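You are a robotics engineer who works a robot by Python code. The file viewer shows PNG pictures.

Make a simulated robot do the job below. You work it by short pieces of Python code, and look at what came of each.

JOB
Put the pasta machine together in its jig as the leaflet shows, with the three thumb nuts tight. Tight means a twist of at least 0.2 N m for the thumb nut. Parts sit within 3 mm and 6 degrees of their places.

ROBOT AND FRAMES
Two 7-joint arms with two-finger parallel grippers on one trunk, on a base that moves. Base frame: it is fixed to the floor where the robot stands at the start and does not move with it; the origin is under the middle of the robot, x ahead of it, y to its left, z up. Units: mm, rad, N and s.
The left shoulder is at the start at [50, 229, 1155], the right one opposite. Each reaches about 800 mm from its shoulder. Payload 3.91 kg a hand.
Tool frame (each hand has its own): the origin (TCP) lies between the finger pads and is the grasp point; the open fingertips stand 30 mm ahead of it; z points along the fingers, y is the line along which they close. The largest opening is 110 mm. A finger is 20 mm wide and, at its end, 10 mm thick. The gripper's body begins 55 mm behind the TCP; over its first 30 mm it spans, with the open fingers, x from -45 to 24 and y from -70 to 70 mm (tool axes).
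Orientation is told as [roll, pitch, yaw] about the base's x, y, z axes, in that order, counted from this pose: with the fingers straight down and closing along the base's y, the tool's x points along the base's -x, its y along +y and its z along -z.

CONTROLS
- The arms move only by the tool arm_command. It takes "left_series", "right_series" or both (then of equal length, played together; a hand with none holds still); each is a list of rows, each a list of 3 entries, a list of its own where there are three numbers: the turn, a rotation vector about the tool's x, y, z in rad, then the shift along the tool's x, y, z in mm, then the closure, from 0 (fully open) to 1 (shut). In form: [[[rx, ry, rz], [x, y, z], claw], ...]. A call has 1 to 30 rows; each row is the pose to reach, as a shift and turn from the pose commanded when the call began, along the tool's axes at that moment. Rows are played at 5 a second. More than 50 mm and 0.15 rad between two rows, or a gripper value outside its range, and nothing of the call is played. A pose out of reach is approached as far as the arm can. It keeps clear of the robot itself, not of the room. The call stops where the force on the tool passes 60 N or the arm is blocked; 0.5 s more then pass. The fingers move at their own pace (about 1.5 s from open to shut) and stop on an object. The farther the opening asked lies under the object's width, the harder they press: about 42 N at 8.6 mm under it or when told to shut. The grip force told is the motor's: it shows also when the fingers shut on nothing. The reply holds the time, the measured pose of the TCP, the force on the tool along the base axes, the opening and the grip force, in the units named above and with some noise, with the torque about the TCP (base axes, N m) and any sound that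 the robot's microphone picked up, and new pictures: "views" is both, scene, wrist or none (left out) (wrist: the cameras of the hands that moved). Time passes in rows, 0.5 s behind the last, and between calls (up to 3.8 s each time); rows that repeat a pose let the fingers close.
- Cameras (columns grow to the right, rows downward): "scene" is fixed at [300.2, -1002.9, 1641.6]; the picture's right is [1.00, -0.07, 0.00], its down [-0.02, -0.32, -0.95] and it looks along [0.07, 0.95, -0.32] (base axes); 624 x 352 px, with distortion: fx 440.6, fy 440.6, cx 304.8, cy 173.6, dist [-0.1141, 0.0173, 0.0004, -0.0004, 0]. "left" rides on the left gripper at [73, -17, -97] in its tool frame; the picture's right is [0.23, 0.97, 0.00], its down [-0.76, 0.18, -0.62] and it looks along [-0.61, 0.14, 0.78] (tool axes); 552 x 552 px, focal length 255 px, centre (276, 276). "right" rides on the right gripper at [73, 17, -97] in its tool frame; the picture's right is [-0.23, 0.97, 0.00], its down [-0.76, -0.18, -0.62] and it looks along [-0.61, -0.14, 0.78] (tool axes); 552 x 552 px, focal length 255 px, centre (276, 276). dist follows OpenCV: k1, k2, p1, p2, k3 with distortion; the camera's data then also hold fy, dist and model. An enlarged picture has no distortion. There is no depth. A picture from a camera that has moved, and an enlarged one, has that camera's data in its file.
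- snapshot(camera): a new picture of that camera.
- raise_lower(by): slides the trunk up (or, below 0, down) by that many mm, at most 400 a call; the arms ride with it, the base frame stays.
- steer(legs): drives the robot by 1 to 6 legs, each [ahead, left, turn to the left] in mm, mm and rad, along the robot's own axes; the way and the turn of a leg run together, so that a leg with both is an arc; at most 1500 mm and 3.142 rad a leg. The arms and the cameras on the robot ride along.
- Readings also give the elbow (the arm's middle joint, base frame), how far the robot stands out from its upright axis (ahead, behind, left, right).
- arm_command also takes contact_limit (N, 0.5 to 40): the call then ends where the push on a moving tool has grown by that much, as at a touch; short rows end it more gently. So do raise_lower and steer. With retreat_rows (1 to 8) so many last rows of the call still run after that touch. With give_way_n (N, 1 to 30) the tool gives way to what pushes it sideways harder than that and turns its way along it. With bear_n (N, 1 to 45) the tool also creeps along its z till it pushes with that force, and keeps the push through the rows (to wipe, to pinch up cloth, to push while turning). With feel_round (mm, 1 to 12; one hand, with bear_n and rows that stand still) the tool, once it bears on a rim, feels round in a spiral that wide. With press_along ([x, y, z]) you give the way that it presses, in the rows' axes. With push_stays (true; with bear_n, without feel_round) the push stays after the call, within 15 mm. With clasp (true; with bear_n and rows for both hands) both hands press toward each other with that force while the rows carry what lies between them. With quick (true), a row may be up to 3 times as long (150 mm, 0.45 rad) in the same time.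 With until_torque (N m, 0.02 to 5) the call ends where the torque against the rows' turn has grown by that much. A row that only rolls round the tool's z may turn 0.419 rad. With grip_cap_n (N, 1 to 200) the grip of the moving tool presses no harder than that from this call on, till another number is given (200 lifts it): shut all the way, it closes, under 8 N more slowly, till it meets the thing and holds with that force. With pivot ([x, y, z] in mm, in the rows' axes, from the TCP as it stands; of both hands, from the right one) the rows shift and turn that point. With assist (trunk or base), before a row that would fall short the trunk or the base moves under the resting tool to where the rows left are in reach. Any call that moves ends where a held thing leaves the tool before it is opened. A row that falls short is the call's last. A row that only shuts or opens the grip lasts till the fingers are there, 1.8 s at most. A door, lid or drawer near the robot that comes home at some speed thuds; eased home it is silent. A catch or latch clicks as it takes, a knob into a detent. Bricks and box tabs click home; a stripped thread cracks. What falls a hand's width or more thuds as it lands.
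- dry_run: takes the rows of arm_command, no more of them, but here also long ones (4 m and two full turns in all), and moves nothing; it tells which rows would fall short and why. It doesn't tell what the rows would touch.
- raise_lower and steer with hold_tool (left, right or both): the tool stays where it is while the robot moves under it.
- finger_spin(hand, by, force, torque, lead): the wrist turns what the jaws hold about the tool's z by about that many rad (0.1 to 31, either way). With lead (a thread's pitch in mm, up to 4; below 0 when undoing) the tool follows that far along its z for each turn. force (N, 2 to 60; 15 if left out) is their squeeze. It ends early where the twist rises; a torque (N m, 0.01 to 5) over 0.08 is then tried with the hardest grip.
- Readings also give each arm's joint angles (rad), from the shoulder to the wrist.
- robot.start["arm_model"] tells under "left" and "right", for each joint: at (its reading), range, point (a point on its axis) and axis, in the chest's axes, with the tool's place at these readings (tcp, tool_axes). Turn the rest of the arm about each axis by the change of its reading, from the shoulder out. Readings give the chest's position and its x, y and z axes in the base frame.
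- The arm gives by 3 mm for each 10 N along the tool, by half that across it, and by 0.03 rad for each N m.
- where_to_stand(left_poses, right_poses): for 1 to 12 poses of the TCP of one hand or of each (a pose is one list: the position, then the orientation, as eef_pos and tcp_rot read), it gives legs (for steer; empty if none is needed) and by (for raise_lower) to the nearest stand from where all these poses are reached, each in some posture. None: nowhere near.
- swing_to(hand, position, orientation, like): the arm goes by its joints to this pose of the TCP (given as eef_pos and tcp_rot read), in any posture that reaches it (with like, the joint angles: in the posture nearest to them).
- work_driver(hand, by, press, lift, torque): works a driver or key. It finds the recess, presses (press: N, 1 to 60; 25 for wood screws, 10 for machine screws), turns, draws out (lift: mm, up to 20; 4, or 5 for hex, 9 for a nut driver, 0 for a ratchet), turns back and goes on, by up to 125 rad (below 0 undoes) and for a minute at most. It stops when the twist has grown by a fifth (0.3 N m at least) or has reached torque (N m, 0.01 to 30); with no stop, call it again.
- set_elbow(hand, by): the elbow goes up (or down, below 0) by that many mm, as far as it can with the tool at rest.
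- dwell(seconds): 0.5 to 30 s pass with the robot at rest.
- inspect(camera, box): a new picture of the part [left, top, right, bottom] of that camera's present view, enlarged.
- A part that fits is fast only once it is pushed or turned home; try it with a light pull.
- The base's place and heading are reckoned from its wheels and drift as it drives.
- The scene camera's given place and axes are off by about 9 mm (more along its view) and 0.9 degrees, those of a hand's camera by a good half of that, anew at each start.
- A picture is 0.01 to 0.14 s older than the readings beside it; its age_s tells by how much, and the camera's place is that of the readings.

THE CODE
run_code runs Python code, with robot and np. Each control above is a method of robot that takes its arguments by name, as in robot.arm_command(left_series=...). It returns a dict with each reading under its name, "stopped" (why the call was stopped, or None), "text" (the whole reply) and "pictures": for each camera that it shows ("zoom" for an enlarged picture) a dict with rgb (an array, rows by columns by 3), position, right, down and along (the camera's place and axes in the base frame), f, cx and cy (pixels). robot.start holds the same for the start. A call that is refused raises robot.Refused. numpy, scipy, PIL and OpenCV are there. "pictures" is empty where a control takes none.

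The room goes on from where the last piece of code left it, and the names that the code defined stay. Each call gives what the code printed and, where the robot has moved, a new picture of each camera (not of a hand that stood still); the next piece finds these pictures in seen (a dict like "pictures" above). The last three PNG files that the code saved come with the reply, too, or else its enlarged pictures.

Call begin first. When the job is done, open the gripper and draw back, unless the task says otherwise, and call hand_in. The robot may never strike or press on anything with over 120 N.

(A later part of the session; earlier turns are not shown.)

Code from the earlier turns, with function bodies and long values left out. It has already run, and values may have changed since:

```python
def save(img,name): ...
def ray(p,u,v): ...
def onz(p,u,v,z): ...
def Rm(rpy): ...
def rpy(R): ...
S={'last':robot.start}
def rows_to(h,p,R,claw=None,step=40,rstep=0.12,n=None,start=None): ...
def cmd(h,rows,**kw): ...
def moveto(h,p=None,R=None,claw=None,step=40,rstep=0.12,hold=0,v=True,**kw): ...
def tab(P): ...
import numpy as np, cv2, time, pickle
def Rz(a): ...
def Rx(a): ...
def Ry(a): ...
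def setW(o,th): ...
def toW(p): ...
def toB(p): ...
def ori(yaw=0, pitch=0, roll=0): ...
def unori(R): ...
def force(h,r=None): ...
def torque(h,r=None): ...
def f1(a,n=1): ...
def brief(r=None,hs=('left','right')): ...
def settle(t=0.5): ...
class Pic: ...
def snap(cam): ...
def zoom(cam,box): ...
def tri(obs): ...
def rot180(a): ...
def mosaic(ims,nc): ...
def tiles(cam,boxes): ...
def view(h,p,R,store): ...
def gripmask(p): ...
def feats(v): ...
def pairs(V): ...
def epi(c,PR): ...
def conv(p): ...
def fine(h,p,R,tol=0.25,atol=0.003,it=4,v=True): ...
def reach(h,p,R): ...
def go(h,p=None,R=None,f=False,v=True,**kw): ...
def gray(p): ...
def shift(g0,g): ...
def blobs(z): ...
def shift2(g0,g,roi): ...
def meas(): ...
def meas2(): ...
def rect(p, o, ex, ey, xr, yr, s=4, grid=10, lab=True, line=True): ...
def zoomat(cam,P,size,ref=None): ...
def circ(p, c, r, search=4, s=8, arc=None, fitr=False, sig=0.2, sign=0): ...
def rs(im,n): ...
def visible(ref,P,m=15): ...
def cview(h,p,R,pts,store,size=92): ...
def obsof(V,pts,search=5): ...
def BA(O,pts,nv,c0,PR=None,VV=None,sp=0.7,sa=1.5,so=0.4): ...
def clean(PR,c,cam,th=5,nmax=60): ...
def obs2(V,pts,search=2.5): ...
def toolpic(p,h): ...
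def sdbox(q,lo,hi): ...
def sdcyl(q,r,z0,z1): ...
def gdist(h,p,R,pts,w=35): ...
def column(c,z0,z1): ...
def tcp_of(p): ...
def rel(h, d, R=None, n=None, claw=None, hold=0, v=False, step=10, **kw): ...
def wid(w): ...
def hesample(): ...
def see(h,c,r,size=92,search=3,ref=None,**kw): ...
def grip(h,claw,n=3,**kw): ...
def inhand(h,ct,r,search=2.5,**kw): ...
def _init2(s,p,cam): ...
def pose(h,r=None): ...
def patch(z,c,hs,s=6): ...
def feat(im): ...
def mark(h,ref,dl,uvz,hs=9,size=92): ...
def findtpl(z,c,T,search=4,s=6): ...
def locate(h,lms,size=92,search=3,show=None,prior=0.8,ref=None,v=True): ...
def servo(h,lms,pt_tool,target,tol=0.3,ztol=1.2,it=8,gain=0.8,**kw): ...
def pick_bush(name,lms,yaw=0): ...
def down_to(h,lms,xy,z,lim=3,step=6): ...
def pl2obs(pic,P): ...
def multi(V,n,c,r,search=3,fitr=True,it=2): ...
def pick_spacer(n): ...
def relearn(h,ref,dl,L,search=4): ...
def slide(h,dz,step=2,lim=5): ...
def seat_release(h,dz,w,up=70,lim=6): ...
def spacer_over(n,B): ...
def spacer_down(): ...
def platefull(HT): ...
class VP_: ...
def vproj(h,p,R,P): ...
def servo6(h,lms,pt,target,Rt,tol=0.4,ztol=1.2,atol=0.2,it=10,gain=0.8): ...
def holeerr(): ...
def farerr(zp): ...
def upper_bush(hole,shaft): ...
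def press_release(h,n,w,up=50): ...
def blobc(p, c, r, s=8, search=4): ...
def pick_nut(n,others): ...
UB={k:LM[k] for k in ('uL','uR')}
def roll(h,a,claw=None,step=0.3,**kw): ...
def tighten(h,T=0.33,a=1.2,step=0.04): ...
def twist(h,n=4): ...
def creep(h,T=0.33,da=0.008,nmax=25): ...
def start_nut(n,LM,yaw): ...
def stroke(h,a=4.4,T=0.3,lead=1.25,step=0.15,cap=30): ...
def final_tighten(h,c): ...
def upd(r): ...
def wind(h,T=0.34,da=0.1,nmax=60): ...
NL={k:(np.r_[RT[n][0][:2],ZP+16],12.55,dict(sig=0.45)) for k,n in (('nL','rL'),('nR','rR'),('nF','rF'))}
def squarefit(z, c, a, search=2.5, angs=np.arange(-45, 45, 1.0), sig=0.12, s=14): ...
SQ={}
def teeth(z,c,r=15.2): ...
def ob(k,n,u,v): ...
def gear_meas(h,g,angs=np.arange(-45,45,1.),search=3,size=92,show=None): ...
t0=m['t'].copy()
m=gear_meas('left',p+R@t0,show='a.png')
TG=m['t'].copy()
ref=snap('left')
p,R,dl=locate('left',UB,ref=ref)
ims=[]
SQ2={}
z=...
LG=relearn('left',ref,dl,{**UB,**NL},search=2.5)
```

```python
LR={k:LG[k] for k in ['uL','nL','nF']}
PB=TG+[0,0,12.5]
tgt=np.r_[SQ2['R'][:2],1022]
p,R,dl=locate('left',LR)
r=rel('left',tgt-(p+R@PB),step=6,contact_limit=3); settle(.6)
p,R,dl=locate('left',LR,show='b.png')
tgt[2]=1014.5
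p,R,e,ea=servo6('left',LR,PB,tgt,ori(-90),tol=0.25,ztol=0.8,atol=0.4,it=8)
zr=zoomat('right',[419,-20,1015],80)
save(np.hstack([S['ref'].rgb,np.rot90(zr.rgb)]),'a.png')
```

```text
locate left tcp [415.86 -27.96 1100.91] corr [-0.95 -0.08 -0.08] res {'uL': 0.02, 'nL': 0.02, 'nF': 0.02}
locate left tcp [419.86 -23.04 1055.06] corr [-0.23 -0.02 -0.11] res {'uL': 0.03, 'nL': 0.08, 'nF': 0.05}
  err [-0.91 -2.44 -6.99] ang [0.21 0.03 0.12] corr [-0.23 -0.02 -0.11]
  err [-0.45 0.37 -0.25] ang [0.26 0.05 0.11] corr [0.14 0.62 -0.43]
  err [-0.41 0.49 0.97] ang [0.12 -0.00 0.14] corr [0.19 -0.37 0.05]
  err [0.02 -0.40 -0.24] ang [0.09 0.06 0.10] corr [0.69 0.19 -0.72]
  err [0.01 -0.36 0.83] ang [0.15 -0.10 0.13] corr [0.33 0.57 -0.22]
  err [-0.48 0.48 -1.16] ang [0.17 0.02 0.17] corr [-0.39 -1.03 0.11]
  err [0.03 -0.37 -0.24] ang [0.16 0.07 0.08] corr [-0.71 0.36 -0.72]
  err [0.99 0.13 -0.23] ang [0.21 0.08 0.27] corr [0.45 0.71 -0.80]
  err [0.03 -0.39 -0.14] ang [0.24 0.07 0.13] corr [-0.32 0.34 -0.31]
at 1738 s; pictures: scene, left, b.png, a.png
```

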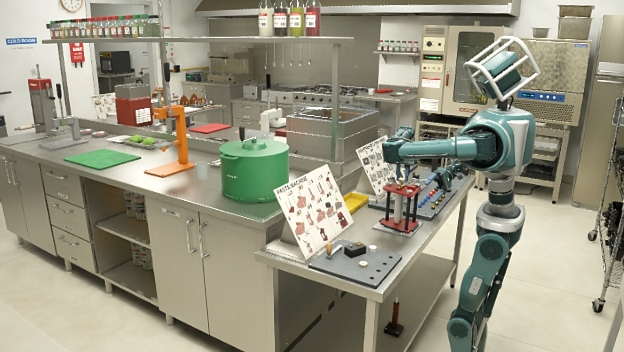

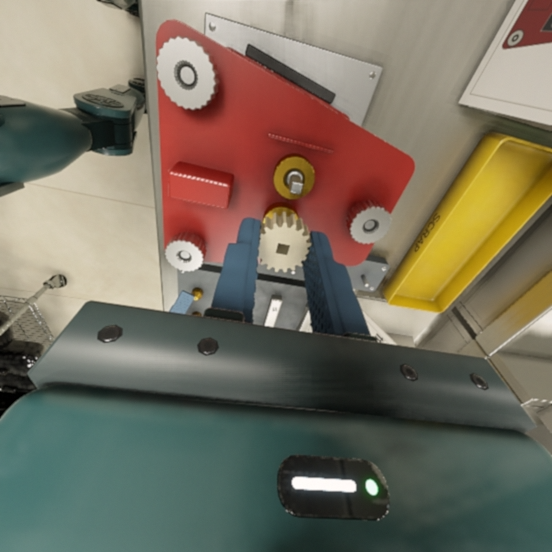

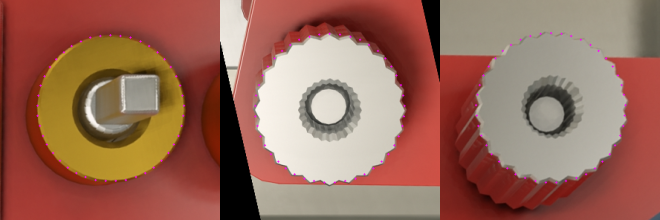

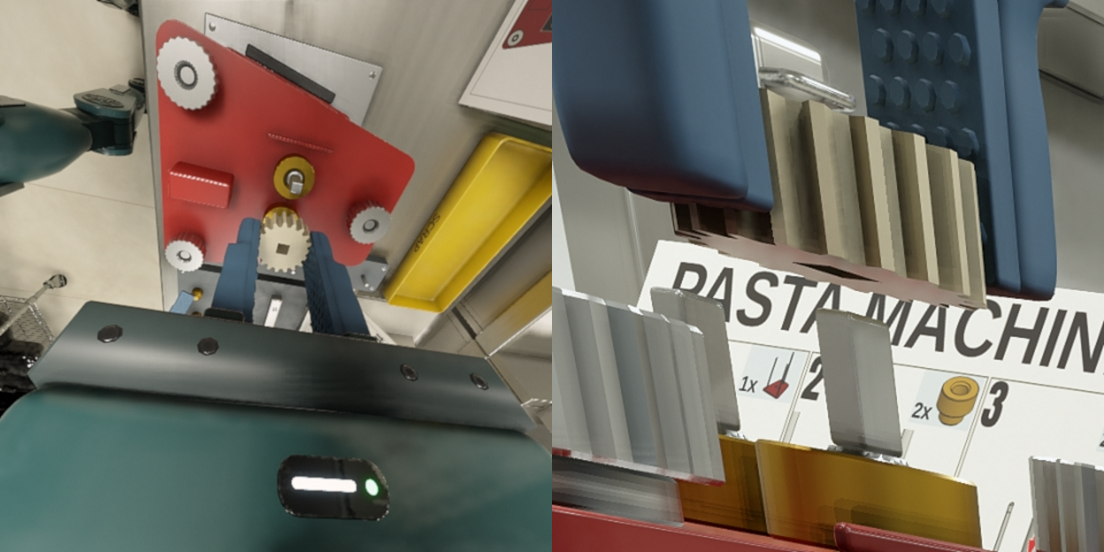

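```python
def sideview(P,size=60,xr=(-22,22),yr=(-18,22),s=20,grid=2,line=False,cam='right'):
    P=np.array(P,float); z=zoomat(cam,P,size); o,_=z.ext(); d=P-o; d[2]=0; d/=np.linalg.norm(d); ex=np.array([d[1],-d[0],0])
    im=rect(z,P,ex,[0,0,1],xr,yr,s=s,grid=grid,line=line); return im,ex,o,z
im,ex,o,zr=sideview(np.r_[SQ2['R'][:2],1011.5],size=70,line=True)
print(ex,o); save(im,'a.png')
p,R,dl=locate('left',LR); print(f1(p+R@PB,2))
m=gear_meas('left',p-dl+R@TG,show='b.png')
```

```text
[ 0.781 -0.625  0.   ] [ 229.118 -263.617  989.378]
locate left tcp [418.89 -25.07 1048.21] corr [-0.32 0.34 -0.31] res {'uL': 0.01, 'nL': 0.09, 'nF': 0.09}
[418.84 -26.29 1014.64]
gear [419.14 -26.57 1027.45] th -0.25 a 6.8 N 19 ph 5.19 d [-0.07 -1.17 -21.07] tool [-1.08 -0.09 21.08] ypr [-90.13 0.24 0.07]
at 1738 s; pictures: a.png, b.png
```

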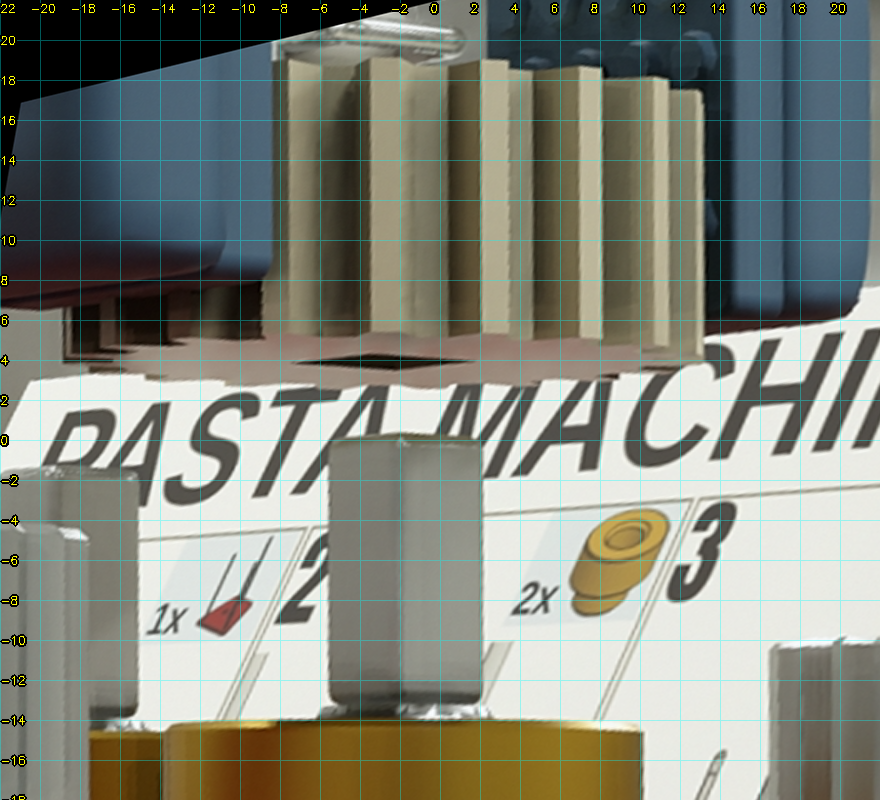

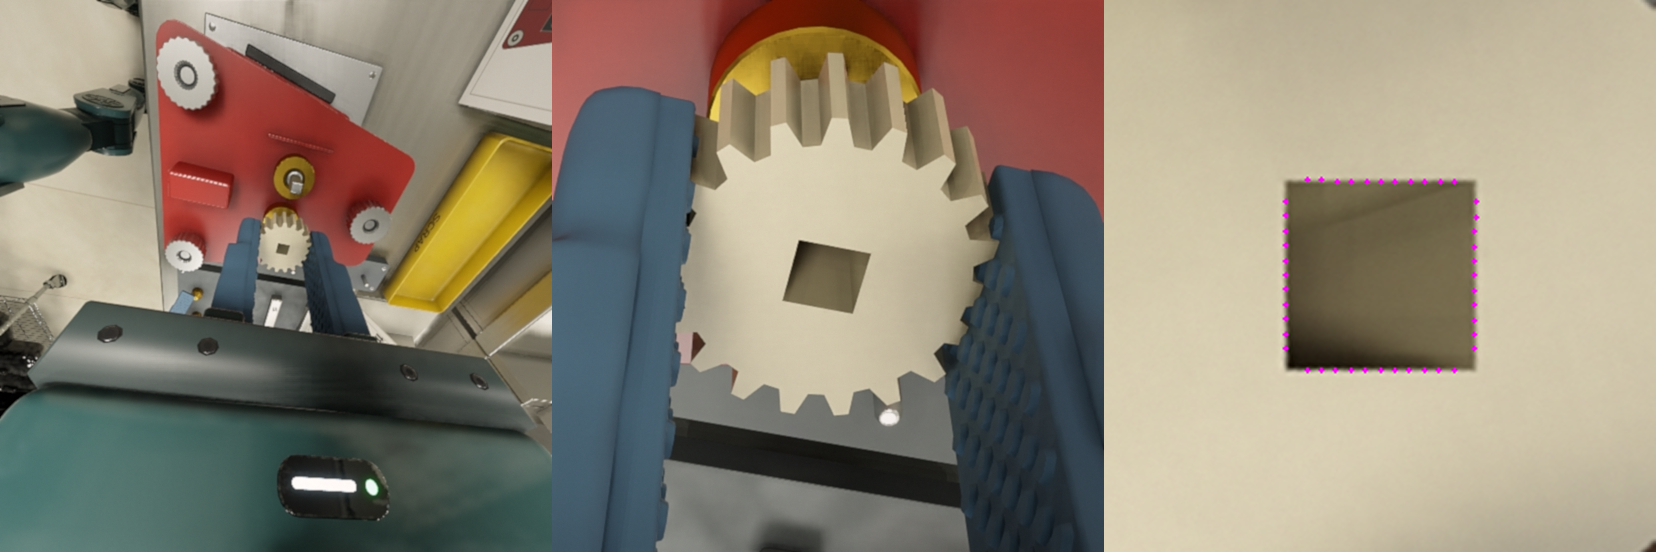

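```python
CAMT=np.array([73,-17,-97.])
def alongray(t,zz): return CAMT+(t-CAMT)*(zz-CAMT[2])/(t[2]-CAMT[2])
TG=alongray(TG,19.5); PB=TG+[0,0,13.1]; print(PB)
tgt[2]=1013.5
p,R,e=servo('left',LR,PB,tgt,tol=0.3,ztol=0.9,it=8)
im,ex,o,zr=sideview(np.r_[SQ2['R'][:2],1011.5],size=70,line=True,xr=(-22,18),yr=(-8,18)); save(im,'a.png')
```

```text
[-0.09  -0.316 32.6  ]
  err [0.26 -1.39 -2.11] corr [-0.32 0.34 -0.31]
  err [-0.27 -0.57 0.00] corr [0.43 0.69 -0.73]
  err [0.51 -0.04 0.03] corr [0.50 -0.12 0.27]
  err [-0.82 0.33 0.11] corr [0.08 0.12 0.08]
  err [-0.77 0.33 0.12] corr [0.04 0.12 0.08]
  err [0.52 -0.05 0.00] corr [0.12 -0.06 -0.93]
  err [0.54 -0.01 -0.04] corr [0.10 -0.09 -0.89]
  err [0.52 -0.00 -0.00] corr [0.12 -0.10 -0.93]
  err [-0.35 -0.51 0.21] corr [-0.67 -0.85 0.12]
at 1749 s; pictures: scene, a.png
```

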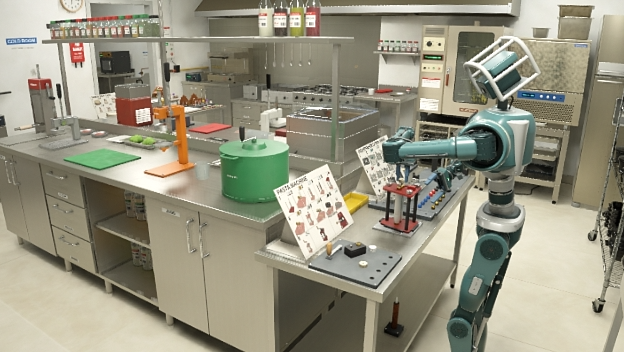

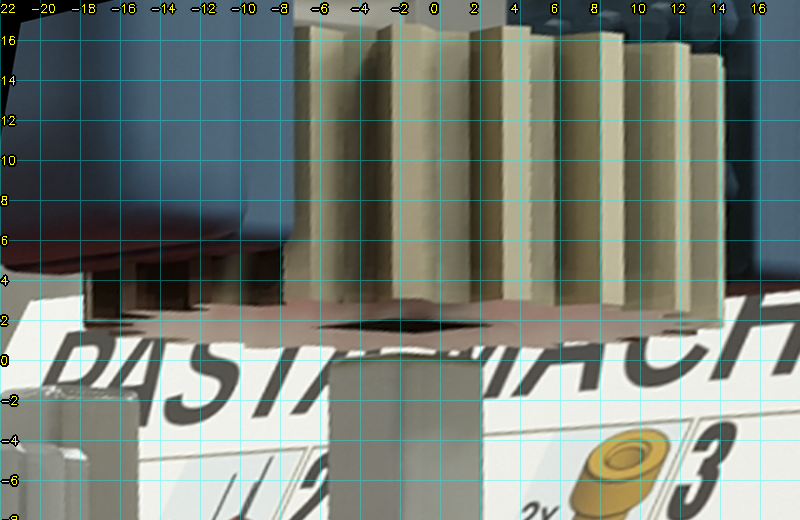

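```python
r=rel('left',[-0.25,-0.35,-6],n=6,contact_limit=4,v=True); settle(.5)
p,R,dl=locate('left',LR); print(f1(p+R@PB,2),force('left') if callable(force) else '')
im,ex,o,zr=sideview(np.r_[SQ2['R'][:2],1011.5],size=70,line=False,xr=(-22,18),yr=(-18,18),s=14); save(im,'a.png')
```

```text
left p [419.9 -26.4 1040.9] ypr [-90.1 0.2 0.1] F [-0.2 -0.1 -0.3] T [0.01 0.02 -0.03] w 27.5 gf 24.0 el [357 270 1226] q [1.38 0.19 -1.52 1.62 1.39 -1.59 -0.14]
  stopped: None | t 1750.8 chest [1.8 0.0 1284.1] 
locate left tcp [418.95 -26.97 1040.43] corr [0.13 -0.55 0.33] res {'uL': 0.09, 'nL': 0.17, 'nF': 0.07}
[418.65 -27.19 1007.83] [ 0.302  0.262 -0.31 ]
at 1751 s; pictures: scene, left, a.png
```

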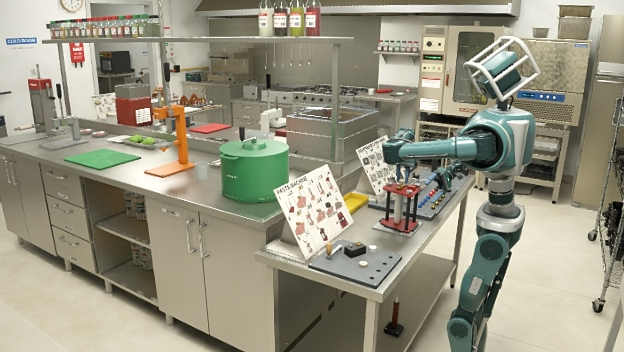

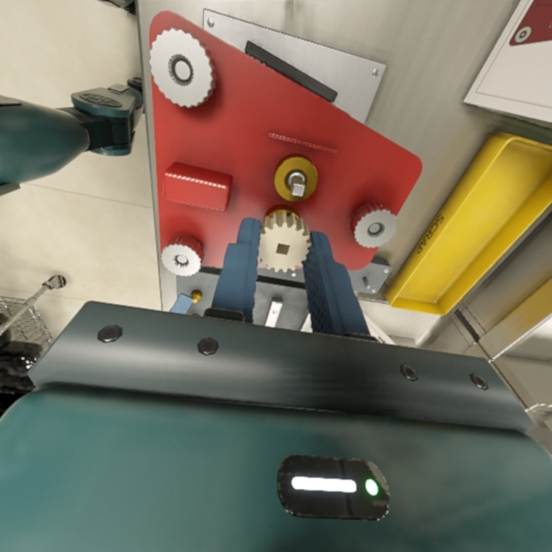

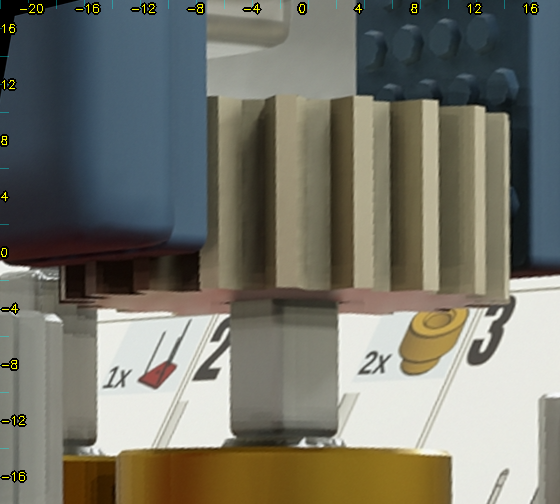

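```python
r=rel('left',[0,0.2,-12],n=10,contact_limit=5,v=True); settle(.5)
p,R,dl=locate('left',LR); print(f1(p+R@PB,2),force('left'))
im,ex,o,zr=sideview(np.r_[SQ2['R'][:2],1011.5],size=70,line=False,xr=(-22,18),yr=(-22,12),s=14); save(im,'a.png')
```

```text
left p [420.1 -26.7 1029.6] ypr [-90.1 0.2 0.2] F [0.9 0.9 3.8] T [0.04 0.00 0.00] w 27.5 gf 24.3 el [354 268 1224] q [1.36 0.19 -1.53 1.62 1.37 -1.57 -0.15]
  stopped: None | t 1753.5 chest [1.4 0.1 1284.2] 
locate left tcp [419.15 -27.06 1030.29] corr [0.82 0.89 -0.04] res {'uL': 0.09, 'nL': 0.19, 'nF': 0.15}
[418.88 -27.33 997.69] [0.028 0.658 4.23 ]
at 1754 s; pictures: scene, left, a.png
```

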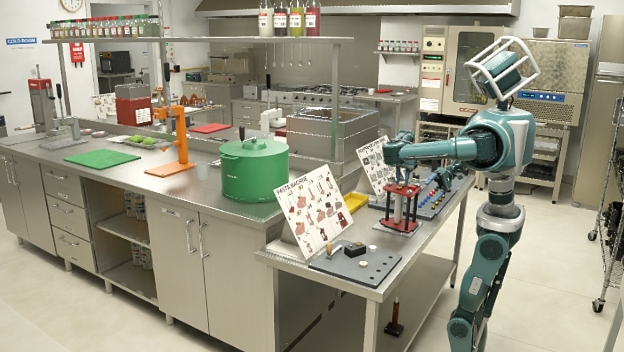

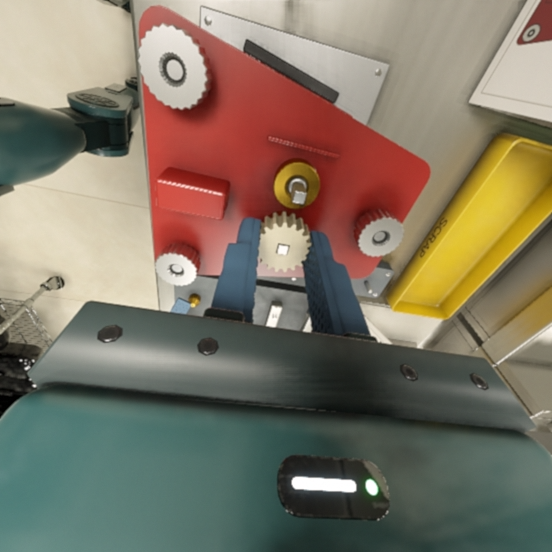

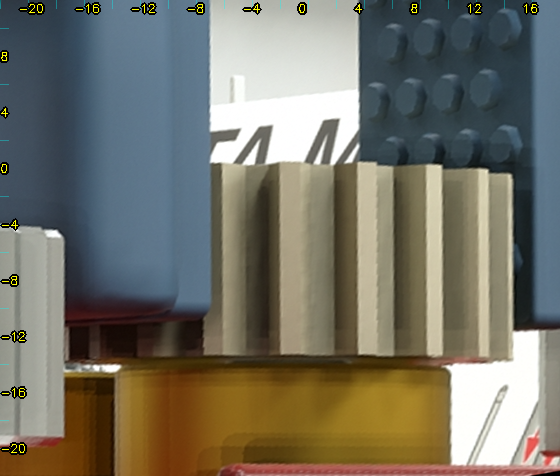

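```python
press_release('left',10,39,up=60); settle(.6)
ref=snap('left'); p,R,dl=locate('left',LR,ref=ref)
m=gear_meas('left',np.r_[SQ2['R'][:2],1011.3]-dl,show='a.png'); print(f1(m['c']+dl,2))
```

```text
left p [420.2 -27.0 1029.4] ypr [-90.1 0.3 0.3] F [-0.2 0.6 9.0] T [0.02 0.01 -0.02] w 27.5 gf 24.1 el [354 268 1224] q [1.36 0.19 -1.53 1.62 1.36 -1.57 -0.15]
  stopped: None | t 1755.4 chest [1.1 0.4 1284.9] 
left p [420.0 -27.8 1032.5] ypr [-90.1 -0.1 0.1] F [0.2 -0.1 -0.0] T [0.01 0.01 0.01] w 39.6 gf 0.2 el [355 267 1221] q [1.37 0.18 -1.53 1.61 1.37 -1.58 -0.15]
  stopped: None | t 1757.8 chest [1.0 0.5 1284.4] 
left p [419.2 -25.6 1085.6] ypr [-90.1 -0.1 0.1] F [0.5 0.4 0.5] T [-0.01 0.02 0.03] w 39.6 gf 0.2 el [359 268 1248] q [1.44 0.18 -1.46 1.64 1.45 -1.67 -0.13]
  stopped: None | t 1761.6 chest [1.1 0.6 1284.4] 
locate left tcp [418.26 -27.07 1084.95] corr [0.56 -0.39 -0.89] res {'uL': 0.02, 'nL': 0.07, 'nF': 0.06}
gear [418.35 -26.29 1012.19] th 0.0 a 6.6 N 19 ph 4.92 d [0.65 0.39 -73.65] tool [0.14 0.71 73.65] ypr [-90.13 -0.19 -0.04]
[418.91 -26.68 1011.30]
at 1762 s; pictures: scene, left, a.png
```

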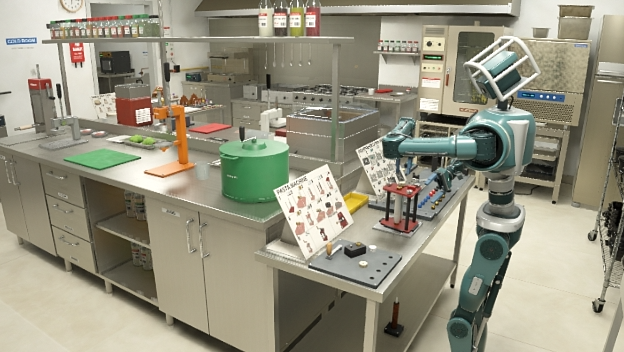

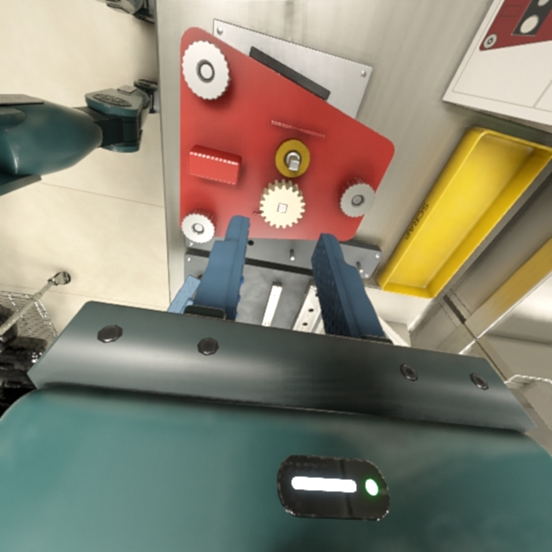

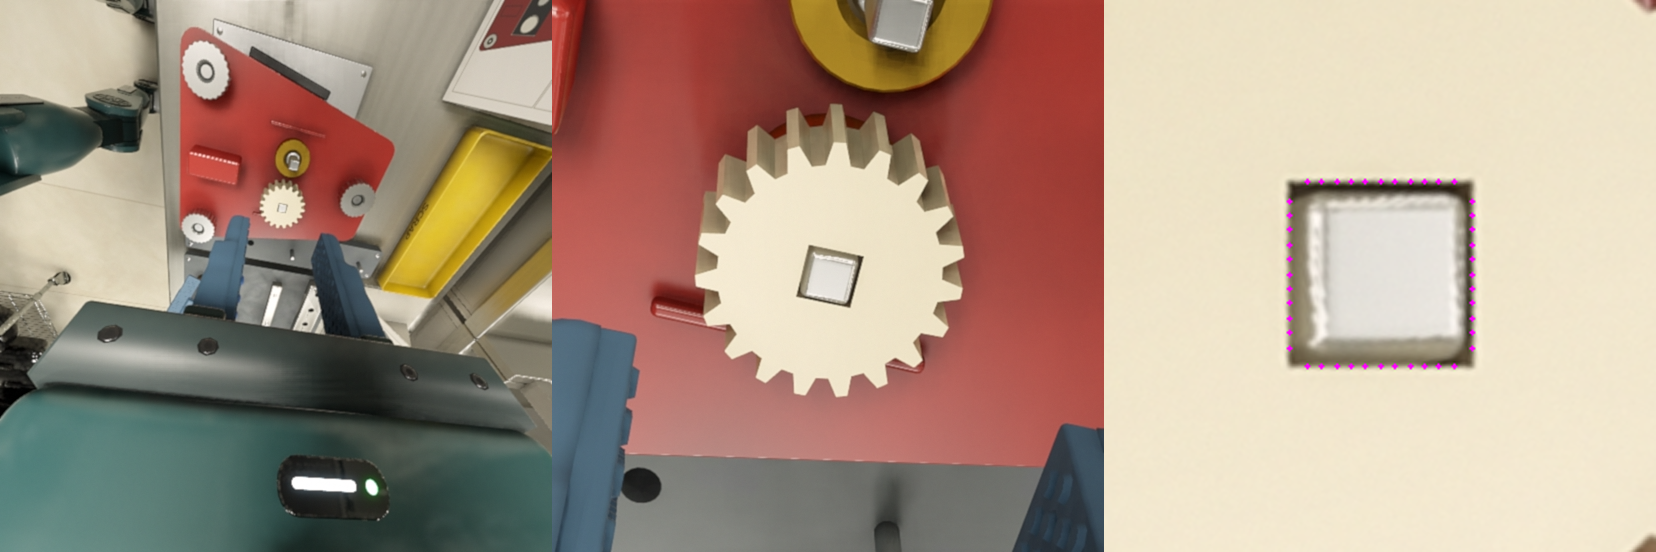

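```python
go('left',[420,100,1110],ori(-90),claw=wid(46),v=False)
go('left',[400,420,1080],ori(-60),claw=wid(46),v=False)
go('left',[388.6,427.6,905],ori(-43),claw=wid(46)); settle(1.0)
g=np.array([388.6,427.6,829.0])
m=gear_meas('left',g,angs=np.arange(-55,-30,1.))
d=m['c']-m['p']
rel('left',[d[0],d[1],868-m['p'][2]],step=8); settle(.7)
m=gear_meas('left',m['c'],angs=np.arange(-55,-30,1.),show='a.png')
```

```text
left p [387.5 428.7 904.7] ypr [-42.8 -0.2 0.0] F [-0.7 0.1 0.7] T [-0.01 -0.01 0.03] w 46.6 gf 0.1 el [139 525 1236] q [1.07 1.31 -1.58 1.71 1.36 -1.10 -0.30]
  stopped: None | t 1768.0 chest [2.2 0.3 1284.7] 
gear [389.20 427.04 829.00] th -43.0 a 6.7 N 19 ph -5.28 d [1.12 -1.00 -76.22] tool [-1.80 0.01 76.21] ypr [-42.95 -0.23 0.01]
gear [388.34 427.38 829.00] th -43.0 a 6.7 N 19 ph -5.12 d [-1.93 0.54 -39.07] tool [1.62 -0.86 39.08] ypr [-42.80 -0.24 -0.09]
at 1771 s; pictures: scene, left, a.png
```

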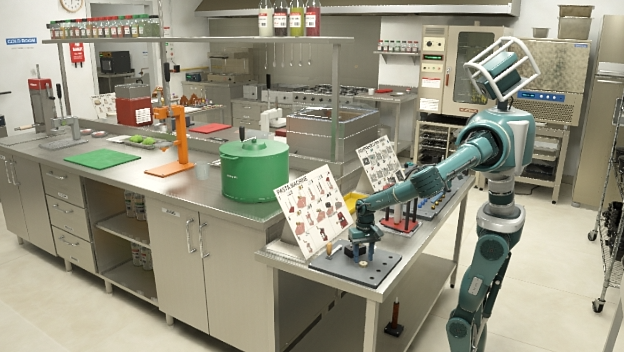

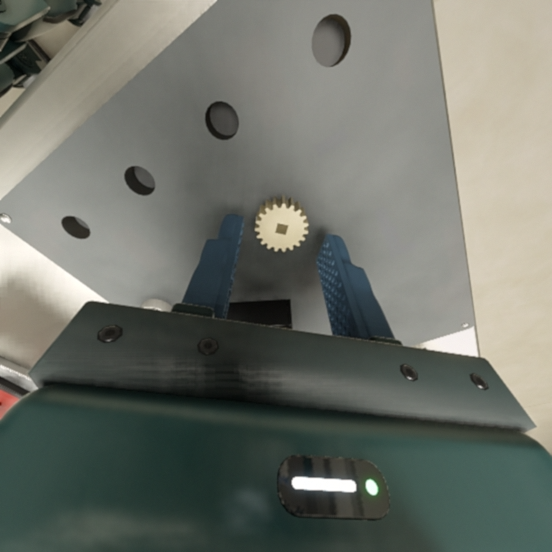

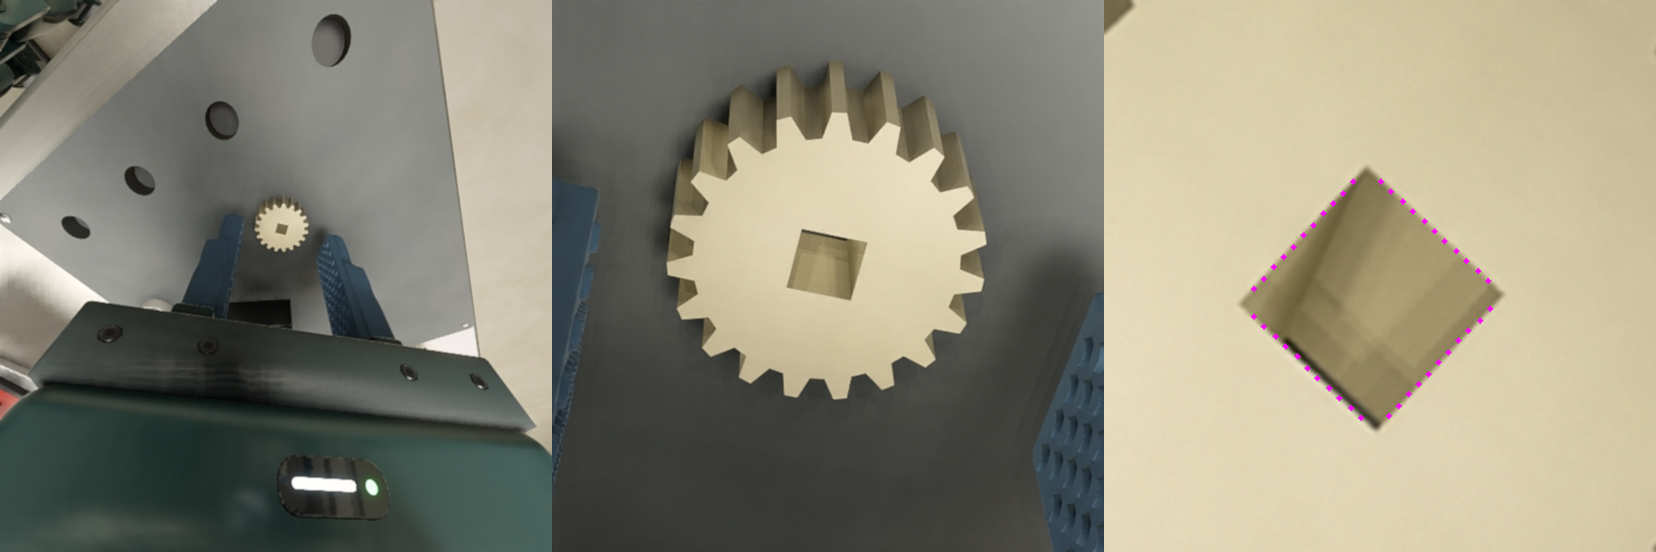

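```python
A1=np.arange(-55,-30,1.)
d=m['c']-m['p']
r=rel('left',[d[0]*0.8,d[1]*0.8,849.3-m['p'][2]],step=4,contact_limit=4,v=True); settle(.7)
m=gear_meas('left',m['c'],angs=A1)
if np.hypot(*m['t'][:2])>1.2 or abs(m['t'][2]-19.8)>1.2:
    d=m['c']-m['p']; rel('left',[d[0]*.7,d[1]*.7,(19.8-m['t'][2])*.7],n=3,hold=1); settle(.5); m=gear_meas('left',m['c'],angs=A1)
grip('left',1.0,n=8,grip_cap_n=25)
m=gear_meas('left',m['c'],angs=A1)
t0=m['t'].copy()
rel('left',[0,0,60],step=8,v=True); settle(.5)
p,R=tcp_of(snap('left'))
m=gear_meas('left',p+R@t0,angs=A1,show='a.png')
```

```text
left p [387.4 428.6 849.7] ypr [-42.9 -0.1 -0.1] F [-0.3 0.7 -0.2] T [0.01 -0.00 -0.01] w 46.6 gf 0.0 el [155 513 1213] q [0.97 1.22 -1.61 1.57 1.33 -0.98 -0.31]
  stopped: None | t 1772.4 chest [2.3 0.3 1284.7] 
gear [387.82 425.99 829.00] th -43.0 a 6.8 N 19 ph -5.11 d [0.47 -1.59 -21.19] tool [-1.48 -0.82 21.19] ypr [-42.82 -0.15 -0.07]
gear [388.27 427.53 829.00] th -43.25 a 6.7 N 19 ph -5.23 d [0.69 1.40 -19.87] tool [0.40 1.53 19.87] ypr [-42.97 -0.15 -0.11]
left p [387.8 426.0 848.7] ypr [-42.8 -0.1 0.0] F [0.1 -0.0 0.1] T [-0.01 -0.01 -0.01] w 27.2 gf 24.8 el [155 513 1213] q [0.97 1.22 -1.61 1.58 1.32 -0.98 -0.30]
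  stopped: None | t 1777.1 chest [2.3 0.3 1284.7] 
gear [386.96 426.18 829.00] th -42.75 a 6.7 N 19 ph -5.01 d [-0.56 -0.03 -19.87] tool [0.33 -0.37 19.87] ypr [-42.96 -0.15 -0.11]
left p [388.8 425.2 906.4] ypr [-42.8 -0.1 0.0] F [-0.1 0.2 -0.7] T [0.03 -0.02 0.00] w 27.2 gf 25.3 el [138 524 1233] q [1.04 1.31 -1.55 1.71 1.35 -1.12 -0.29]
  stopped: None | t 1779.7 chest [2.3 0.3 1284.7] 
gear [387.61 424.82 886.61] th -43.0 a 6.7 N 19 ph -5.17 d [-0.55 -0.02 -19.87] tool [0.33 -0.37 19.87] ypr [-42.93 -0.16 -0.06]
at 1780 s; pictures: scene, left, a.png
```

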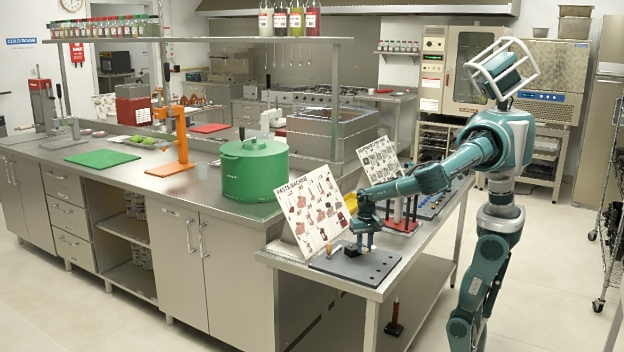

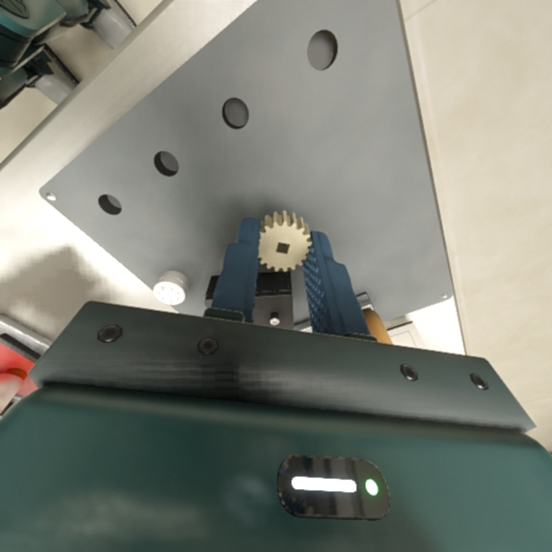

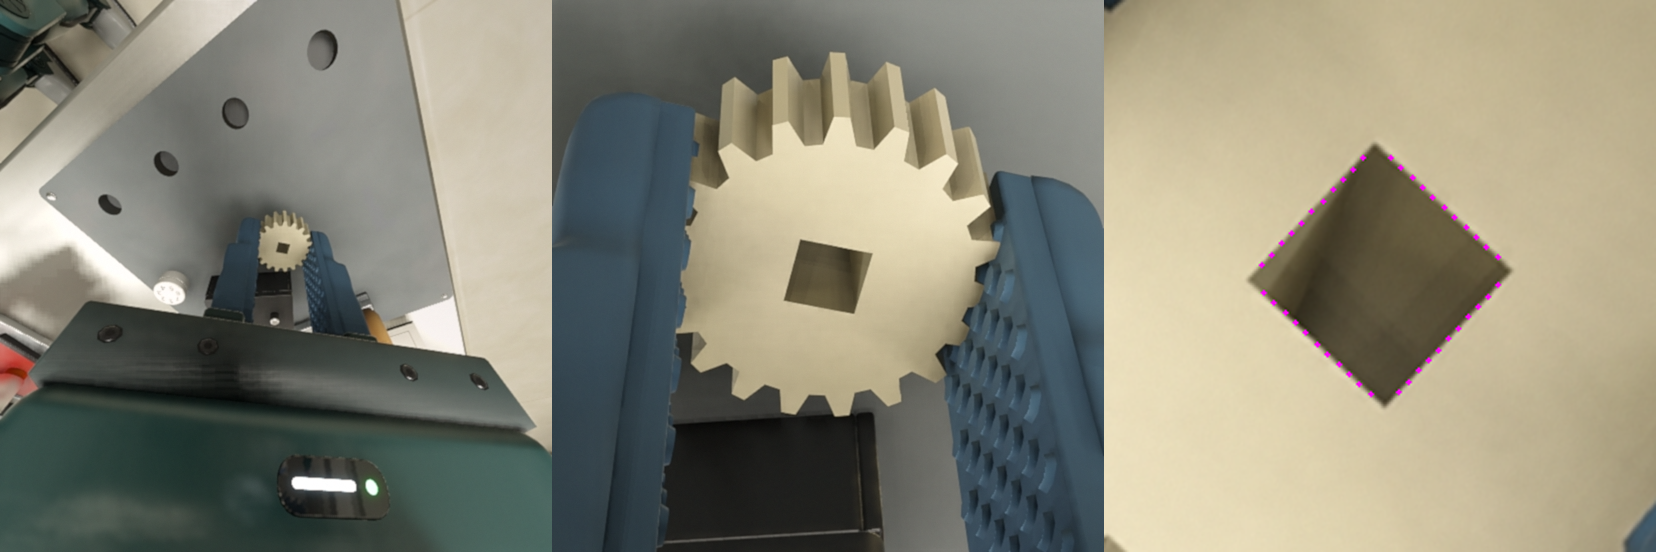

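```python
TG=alongray(m['t'],19.6); PB=TG+[0,0,13.1]; print(PB)
go('left',[400,420,1090],ori(-60),v=False)
go('left',[420,100,1110],ori(-90),v=False)
go('left',[421,4,1095],ori(-90)); settle(1.0)
ref=snap('left')
p,R,dl=locate('left',LR,ref=ref,show='b.png')
c=SQ2['L']-dl
z=zoomat('left',c,92,ref); cc,th,a,ov=squarefit(z,c,5.6,search=2,angs=np.arange(-10,10.1,1)); print(f1(cc+dl,2),th,a,f1(SQ2['L'],2))
SL=cc+dl
LL=relearn('left',ref,dl,{k:LG[k] for k in ['nL','nF','nR']},search=2)
save(np.hstack([ref.rgb,z.rgb,rs(ov,552)]),'a.png')
```

```text
[ 0.505 -0.406 32.7  ]
left p [419.7 4.4 1093.5] ypr [-90.0 -0.1 0.1] F [0.2 0.5 -0.2] T [-0.03 0.01 -0.01] w 27.2 gf 24.5 el [353 295 1253] q [1.46 0.28 -1.45 1.71 1.48 -1.68 -0.15]
  stopped: None | t 1785.3 chest [1.2 0.2 1283.4] 
locate left tcp [419.48 3.48 1092.45] corr [1.51 0.21 -0.73] res {'uL': 0.11, 'nL': 0.05, 'nF': 0.06}
[419.65 3.27 1011.50] 2.0 5.3 [419.58 3.35 1011.50]
   nL [360.04 38.23 1003.80] moved [0.00 0.08 0.00]
   nF [472.84 -12.13 1003.80] moved [0.08 0.00 0.00]
   nR [359.10 -61.17 1003.80] moved [-0.04 -0.20 0.00]
at 1786 s; pictures: scene, left, b.png, marks.png, a.png
```

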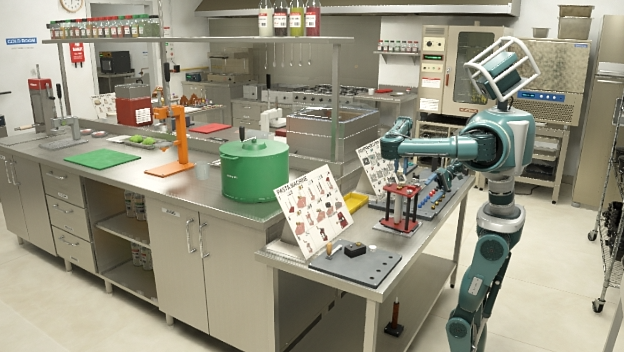

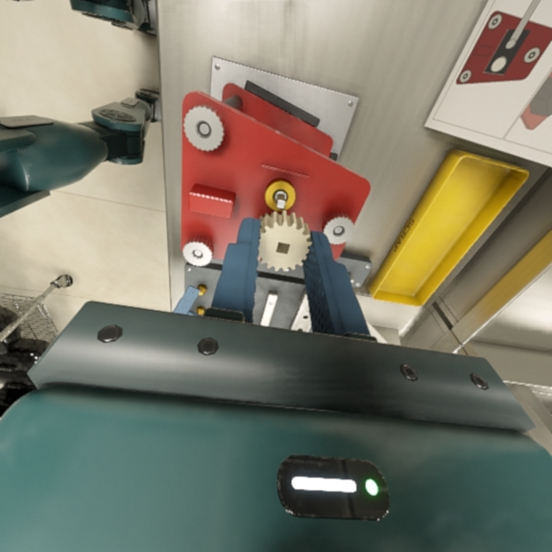

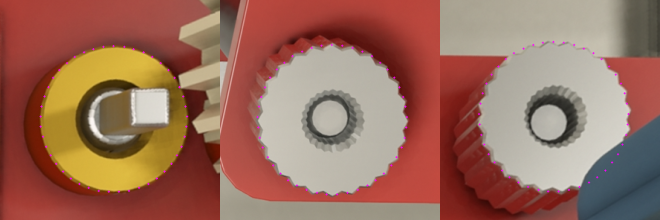

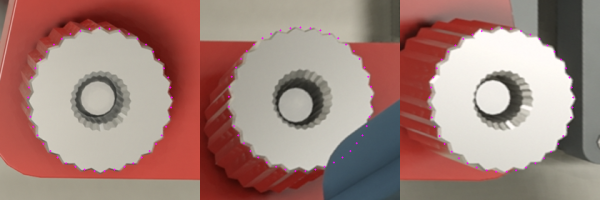

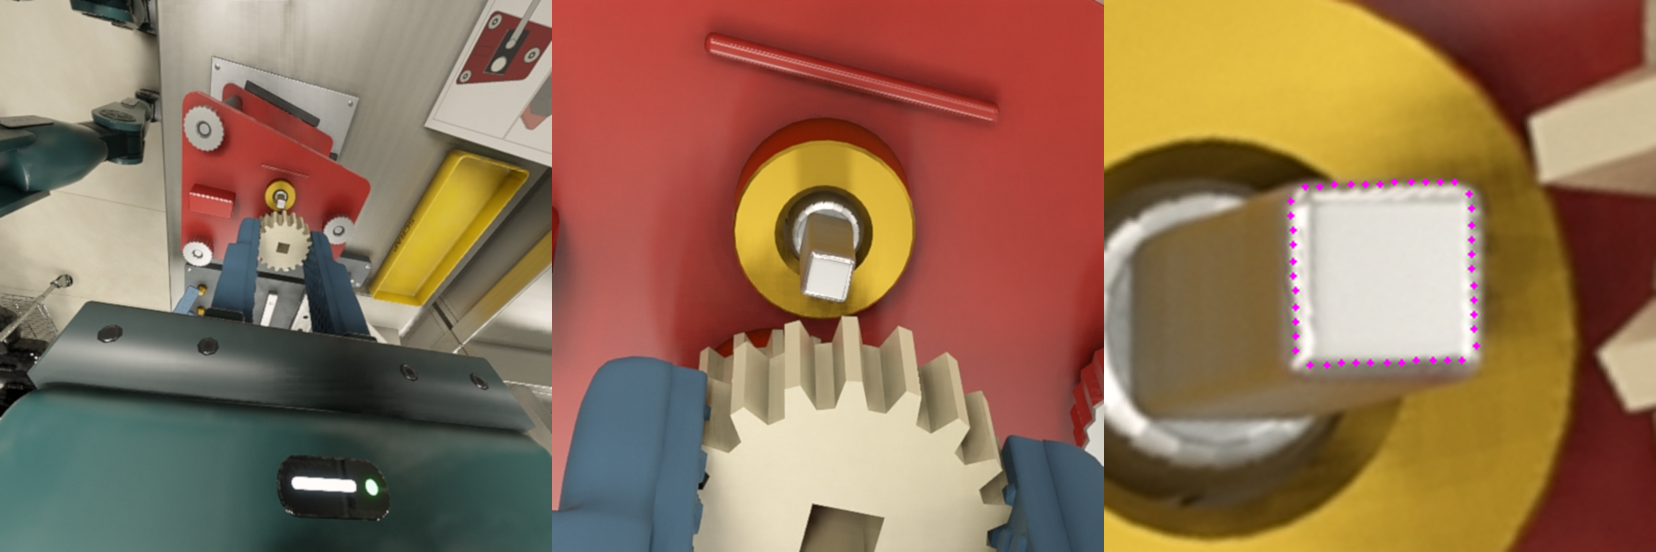

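```python
LL2={k:LL[k] for k in ['nL','nF']}
tgt=np.r_[(SL[:2]+SQ2['L'][:2])/2,1022]
p,R,dl=locate('left',LL)
r=rel('left',tgt-(p+R@PB),step=6,contact_limit=3); settle(.6)
p,R,dl=locate('left',LL2,show='b.png')
tgt[2]=1014
p,R,e=servo('left',LL2,PB,tgt,tol=0.4,ztol=0.9,it=8)
im,ex,o,zr=sideview(np.r_[tgt[:2],1011.5],size=70,line=True,xr=(-22,18),yr=(-12,18)); save(im,'a.png'); print(ex,f1(unori(R),2))
```

```text
locate left tcp [419.45 3.52 1092.50] corr [1.49 0.25 -0.68] res {'nL': 0.06, 'nF': 0.02, 'nR': 0.02}
locate left tcp [418.88 6.13 1055.87] corr [-0.32 -1.14 0.14] res {'nL': 0.14, 'nF': 0.1}
  err [1.13 -3.41 -9.17] corr [-0.32 -1.14 0.14]
  err [-0.82 1.46 0.86] corr [0.37 0.50 -0.45]
  err [0.05 -0.57 -0.34] corr [1.41 0.00 -0.54]
  err [-0.44 0.45 -0.22] corr [-1.19 -0.30 -0.33]
  err [0.84 0.04 -0.31] corr [1.78 0.67 -0.48]
  err [0.06 -0.41 -1.19] corr [-0.08 0.12 -1.07]
  err [0.04 -0.42 -0.20] corr [-0.22 -0.05 -0.76]
  err [0.15 0.16 1.04] corr [-0.89 0.18 0.39]
  err [0.14 0.13 0.03] corr [-0.05 -0.13 -0.04]
[ 0.817 -0.576  0.   ] [-90.18 -0.15 -0.01]
at 1800 s; pictures: scene, left, b.png, a.png
```

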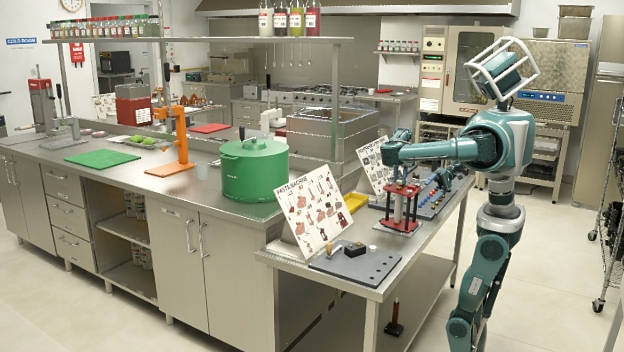

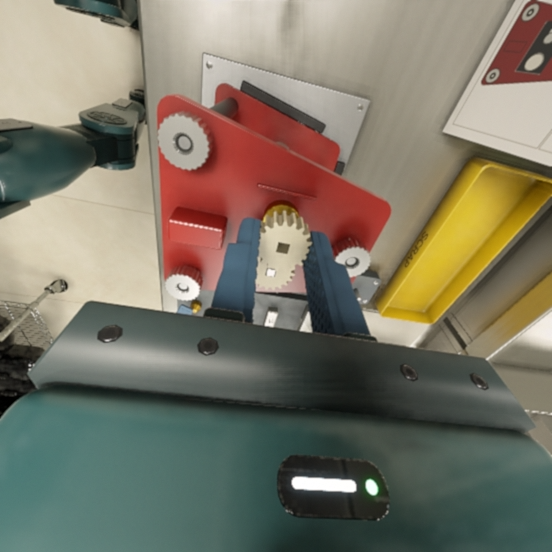

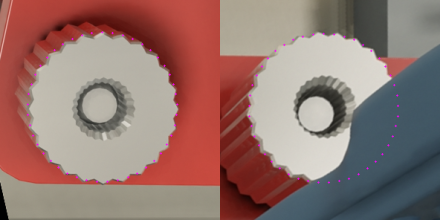

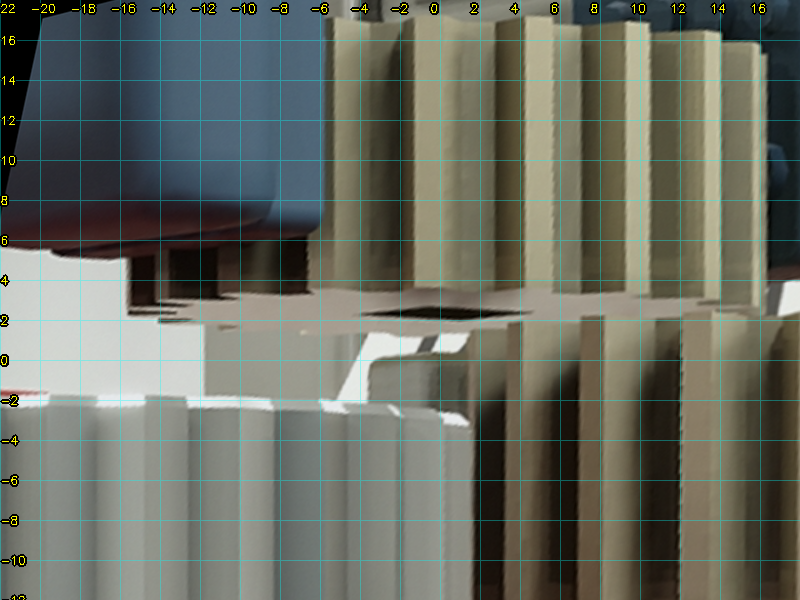

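```python
r=rel('left',[0,0,-7],n=7,contact_limit=4,v=True); settle(.5)
p,R,dl=locate('left',LL2); print(f1(p+R@PB,2),force('left'))
if not r['stopped'] and force('left')[2]<2:
    r=rel('left',[0,0,-10.5],n=10,contact_limit=5,v=True); settle(.5)
    p,R,dl=locate('left',LL2); print(f1(p+R@PB,2),force('left'))
z=zoomat('left',np.r_[tgt[:2]-[0,12],1011.5],120)
im,ex,o,zr=sideview(np.r_[tgt[:2],1011.5],size=70,line=False,xr=(-22,30),yr=(-18,21.43),s=14); save(np.hstack([rs(z.rgb,im.shape[0]),im]),'a.png')
```

```text
left p [420.4 2.5 1040.3] ypr [-90.0 -0.2 0.0] F [0.2 0.4 -0.2] T [-0.02 -0.02 0.03] w 27.2 gf 25.0 el [348 295 1223] q [1.37 0.28 -1.51 1.70 1.38 -1.60 -0.16]
  stopped: None | t 1802.1 chest [1.3 -0.1 1283.4] 
locate left tcp [419.85 2.68 1039.84] corr [0.40 -0.13 0.22] res {'nL': 0.3, 'nF': 0.3}
[419.46 3.22 1007.14] [-0.787  0.31  -0.18 ]
left p [419.7 2.7 1029.2] ypr [-90.1 0.2 -0.3] F [0.5 0.4 2.5] T [-0.02 -0.01 0.00] w 27.2 gf 24.6 el [349 295 1219] q [1.35 0.28 -1.51 1.69 1.37 -1.59 -0.17]
  stopped: None | t 1804.9 chest [1.1 -0.1 1283.5] 
locate left tcp [419.80 2.29 1030.67] corr [0.37 0.54 -0.25] res {'nL': 0.09, 'nF': 0.12}
[419.19 2.70 997.98] [0.047 0.415 2.6  ]
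at 1805 s; pictures: scene, left, a.png
```

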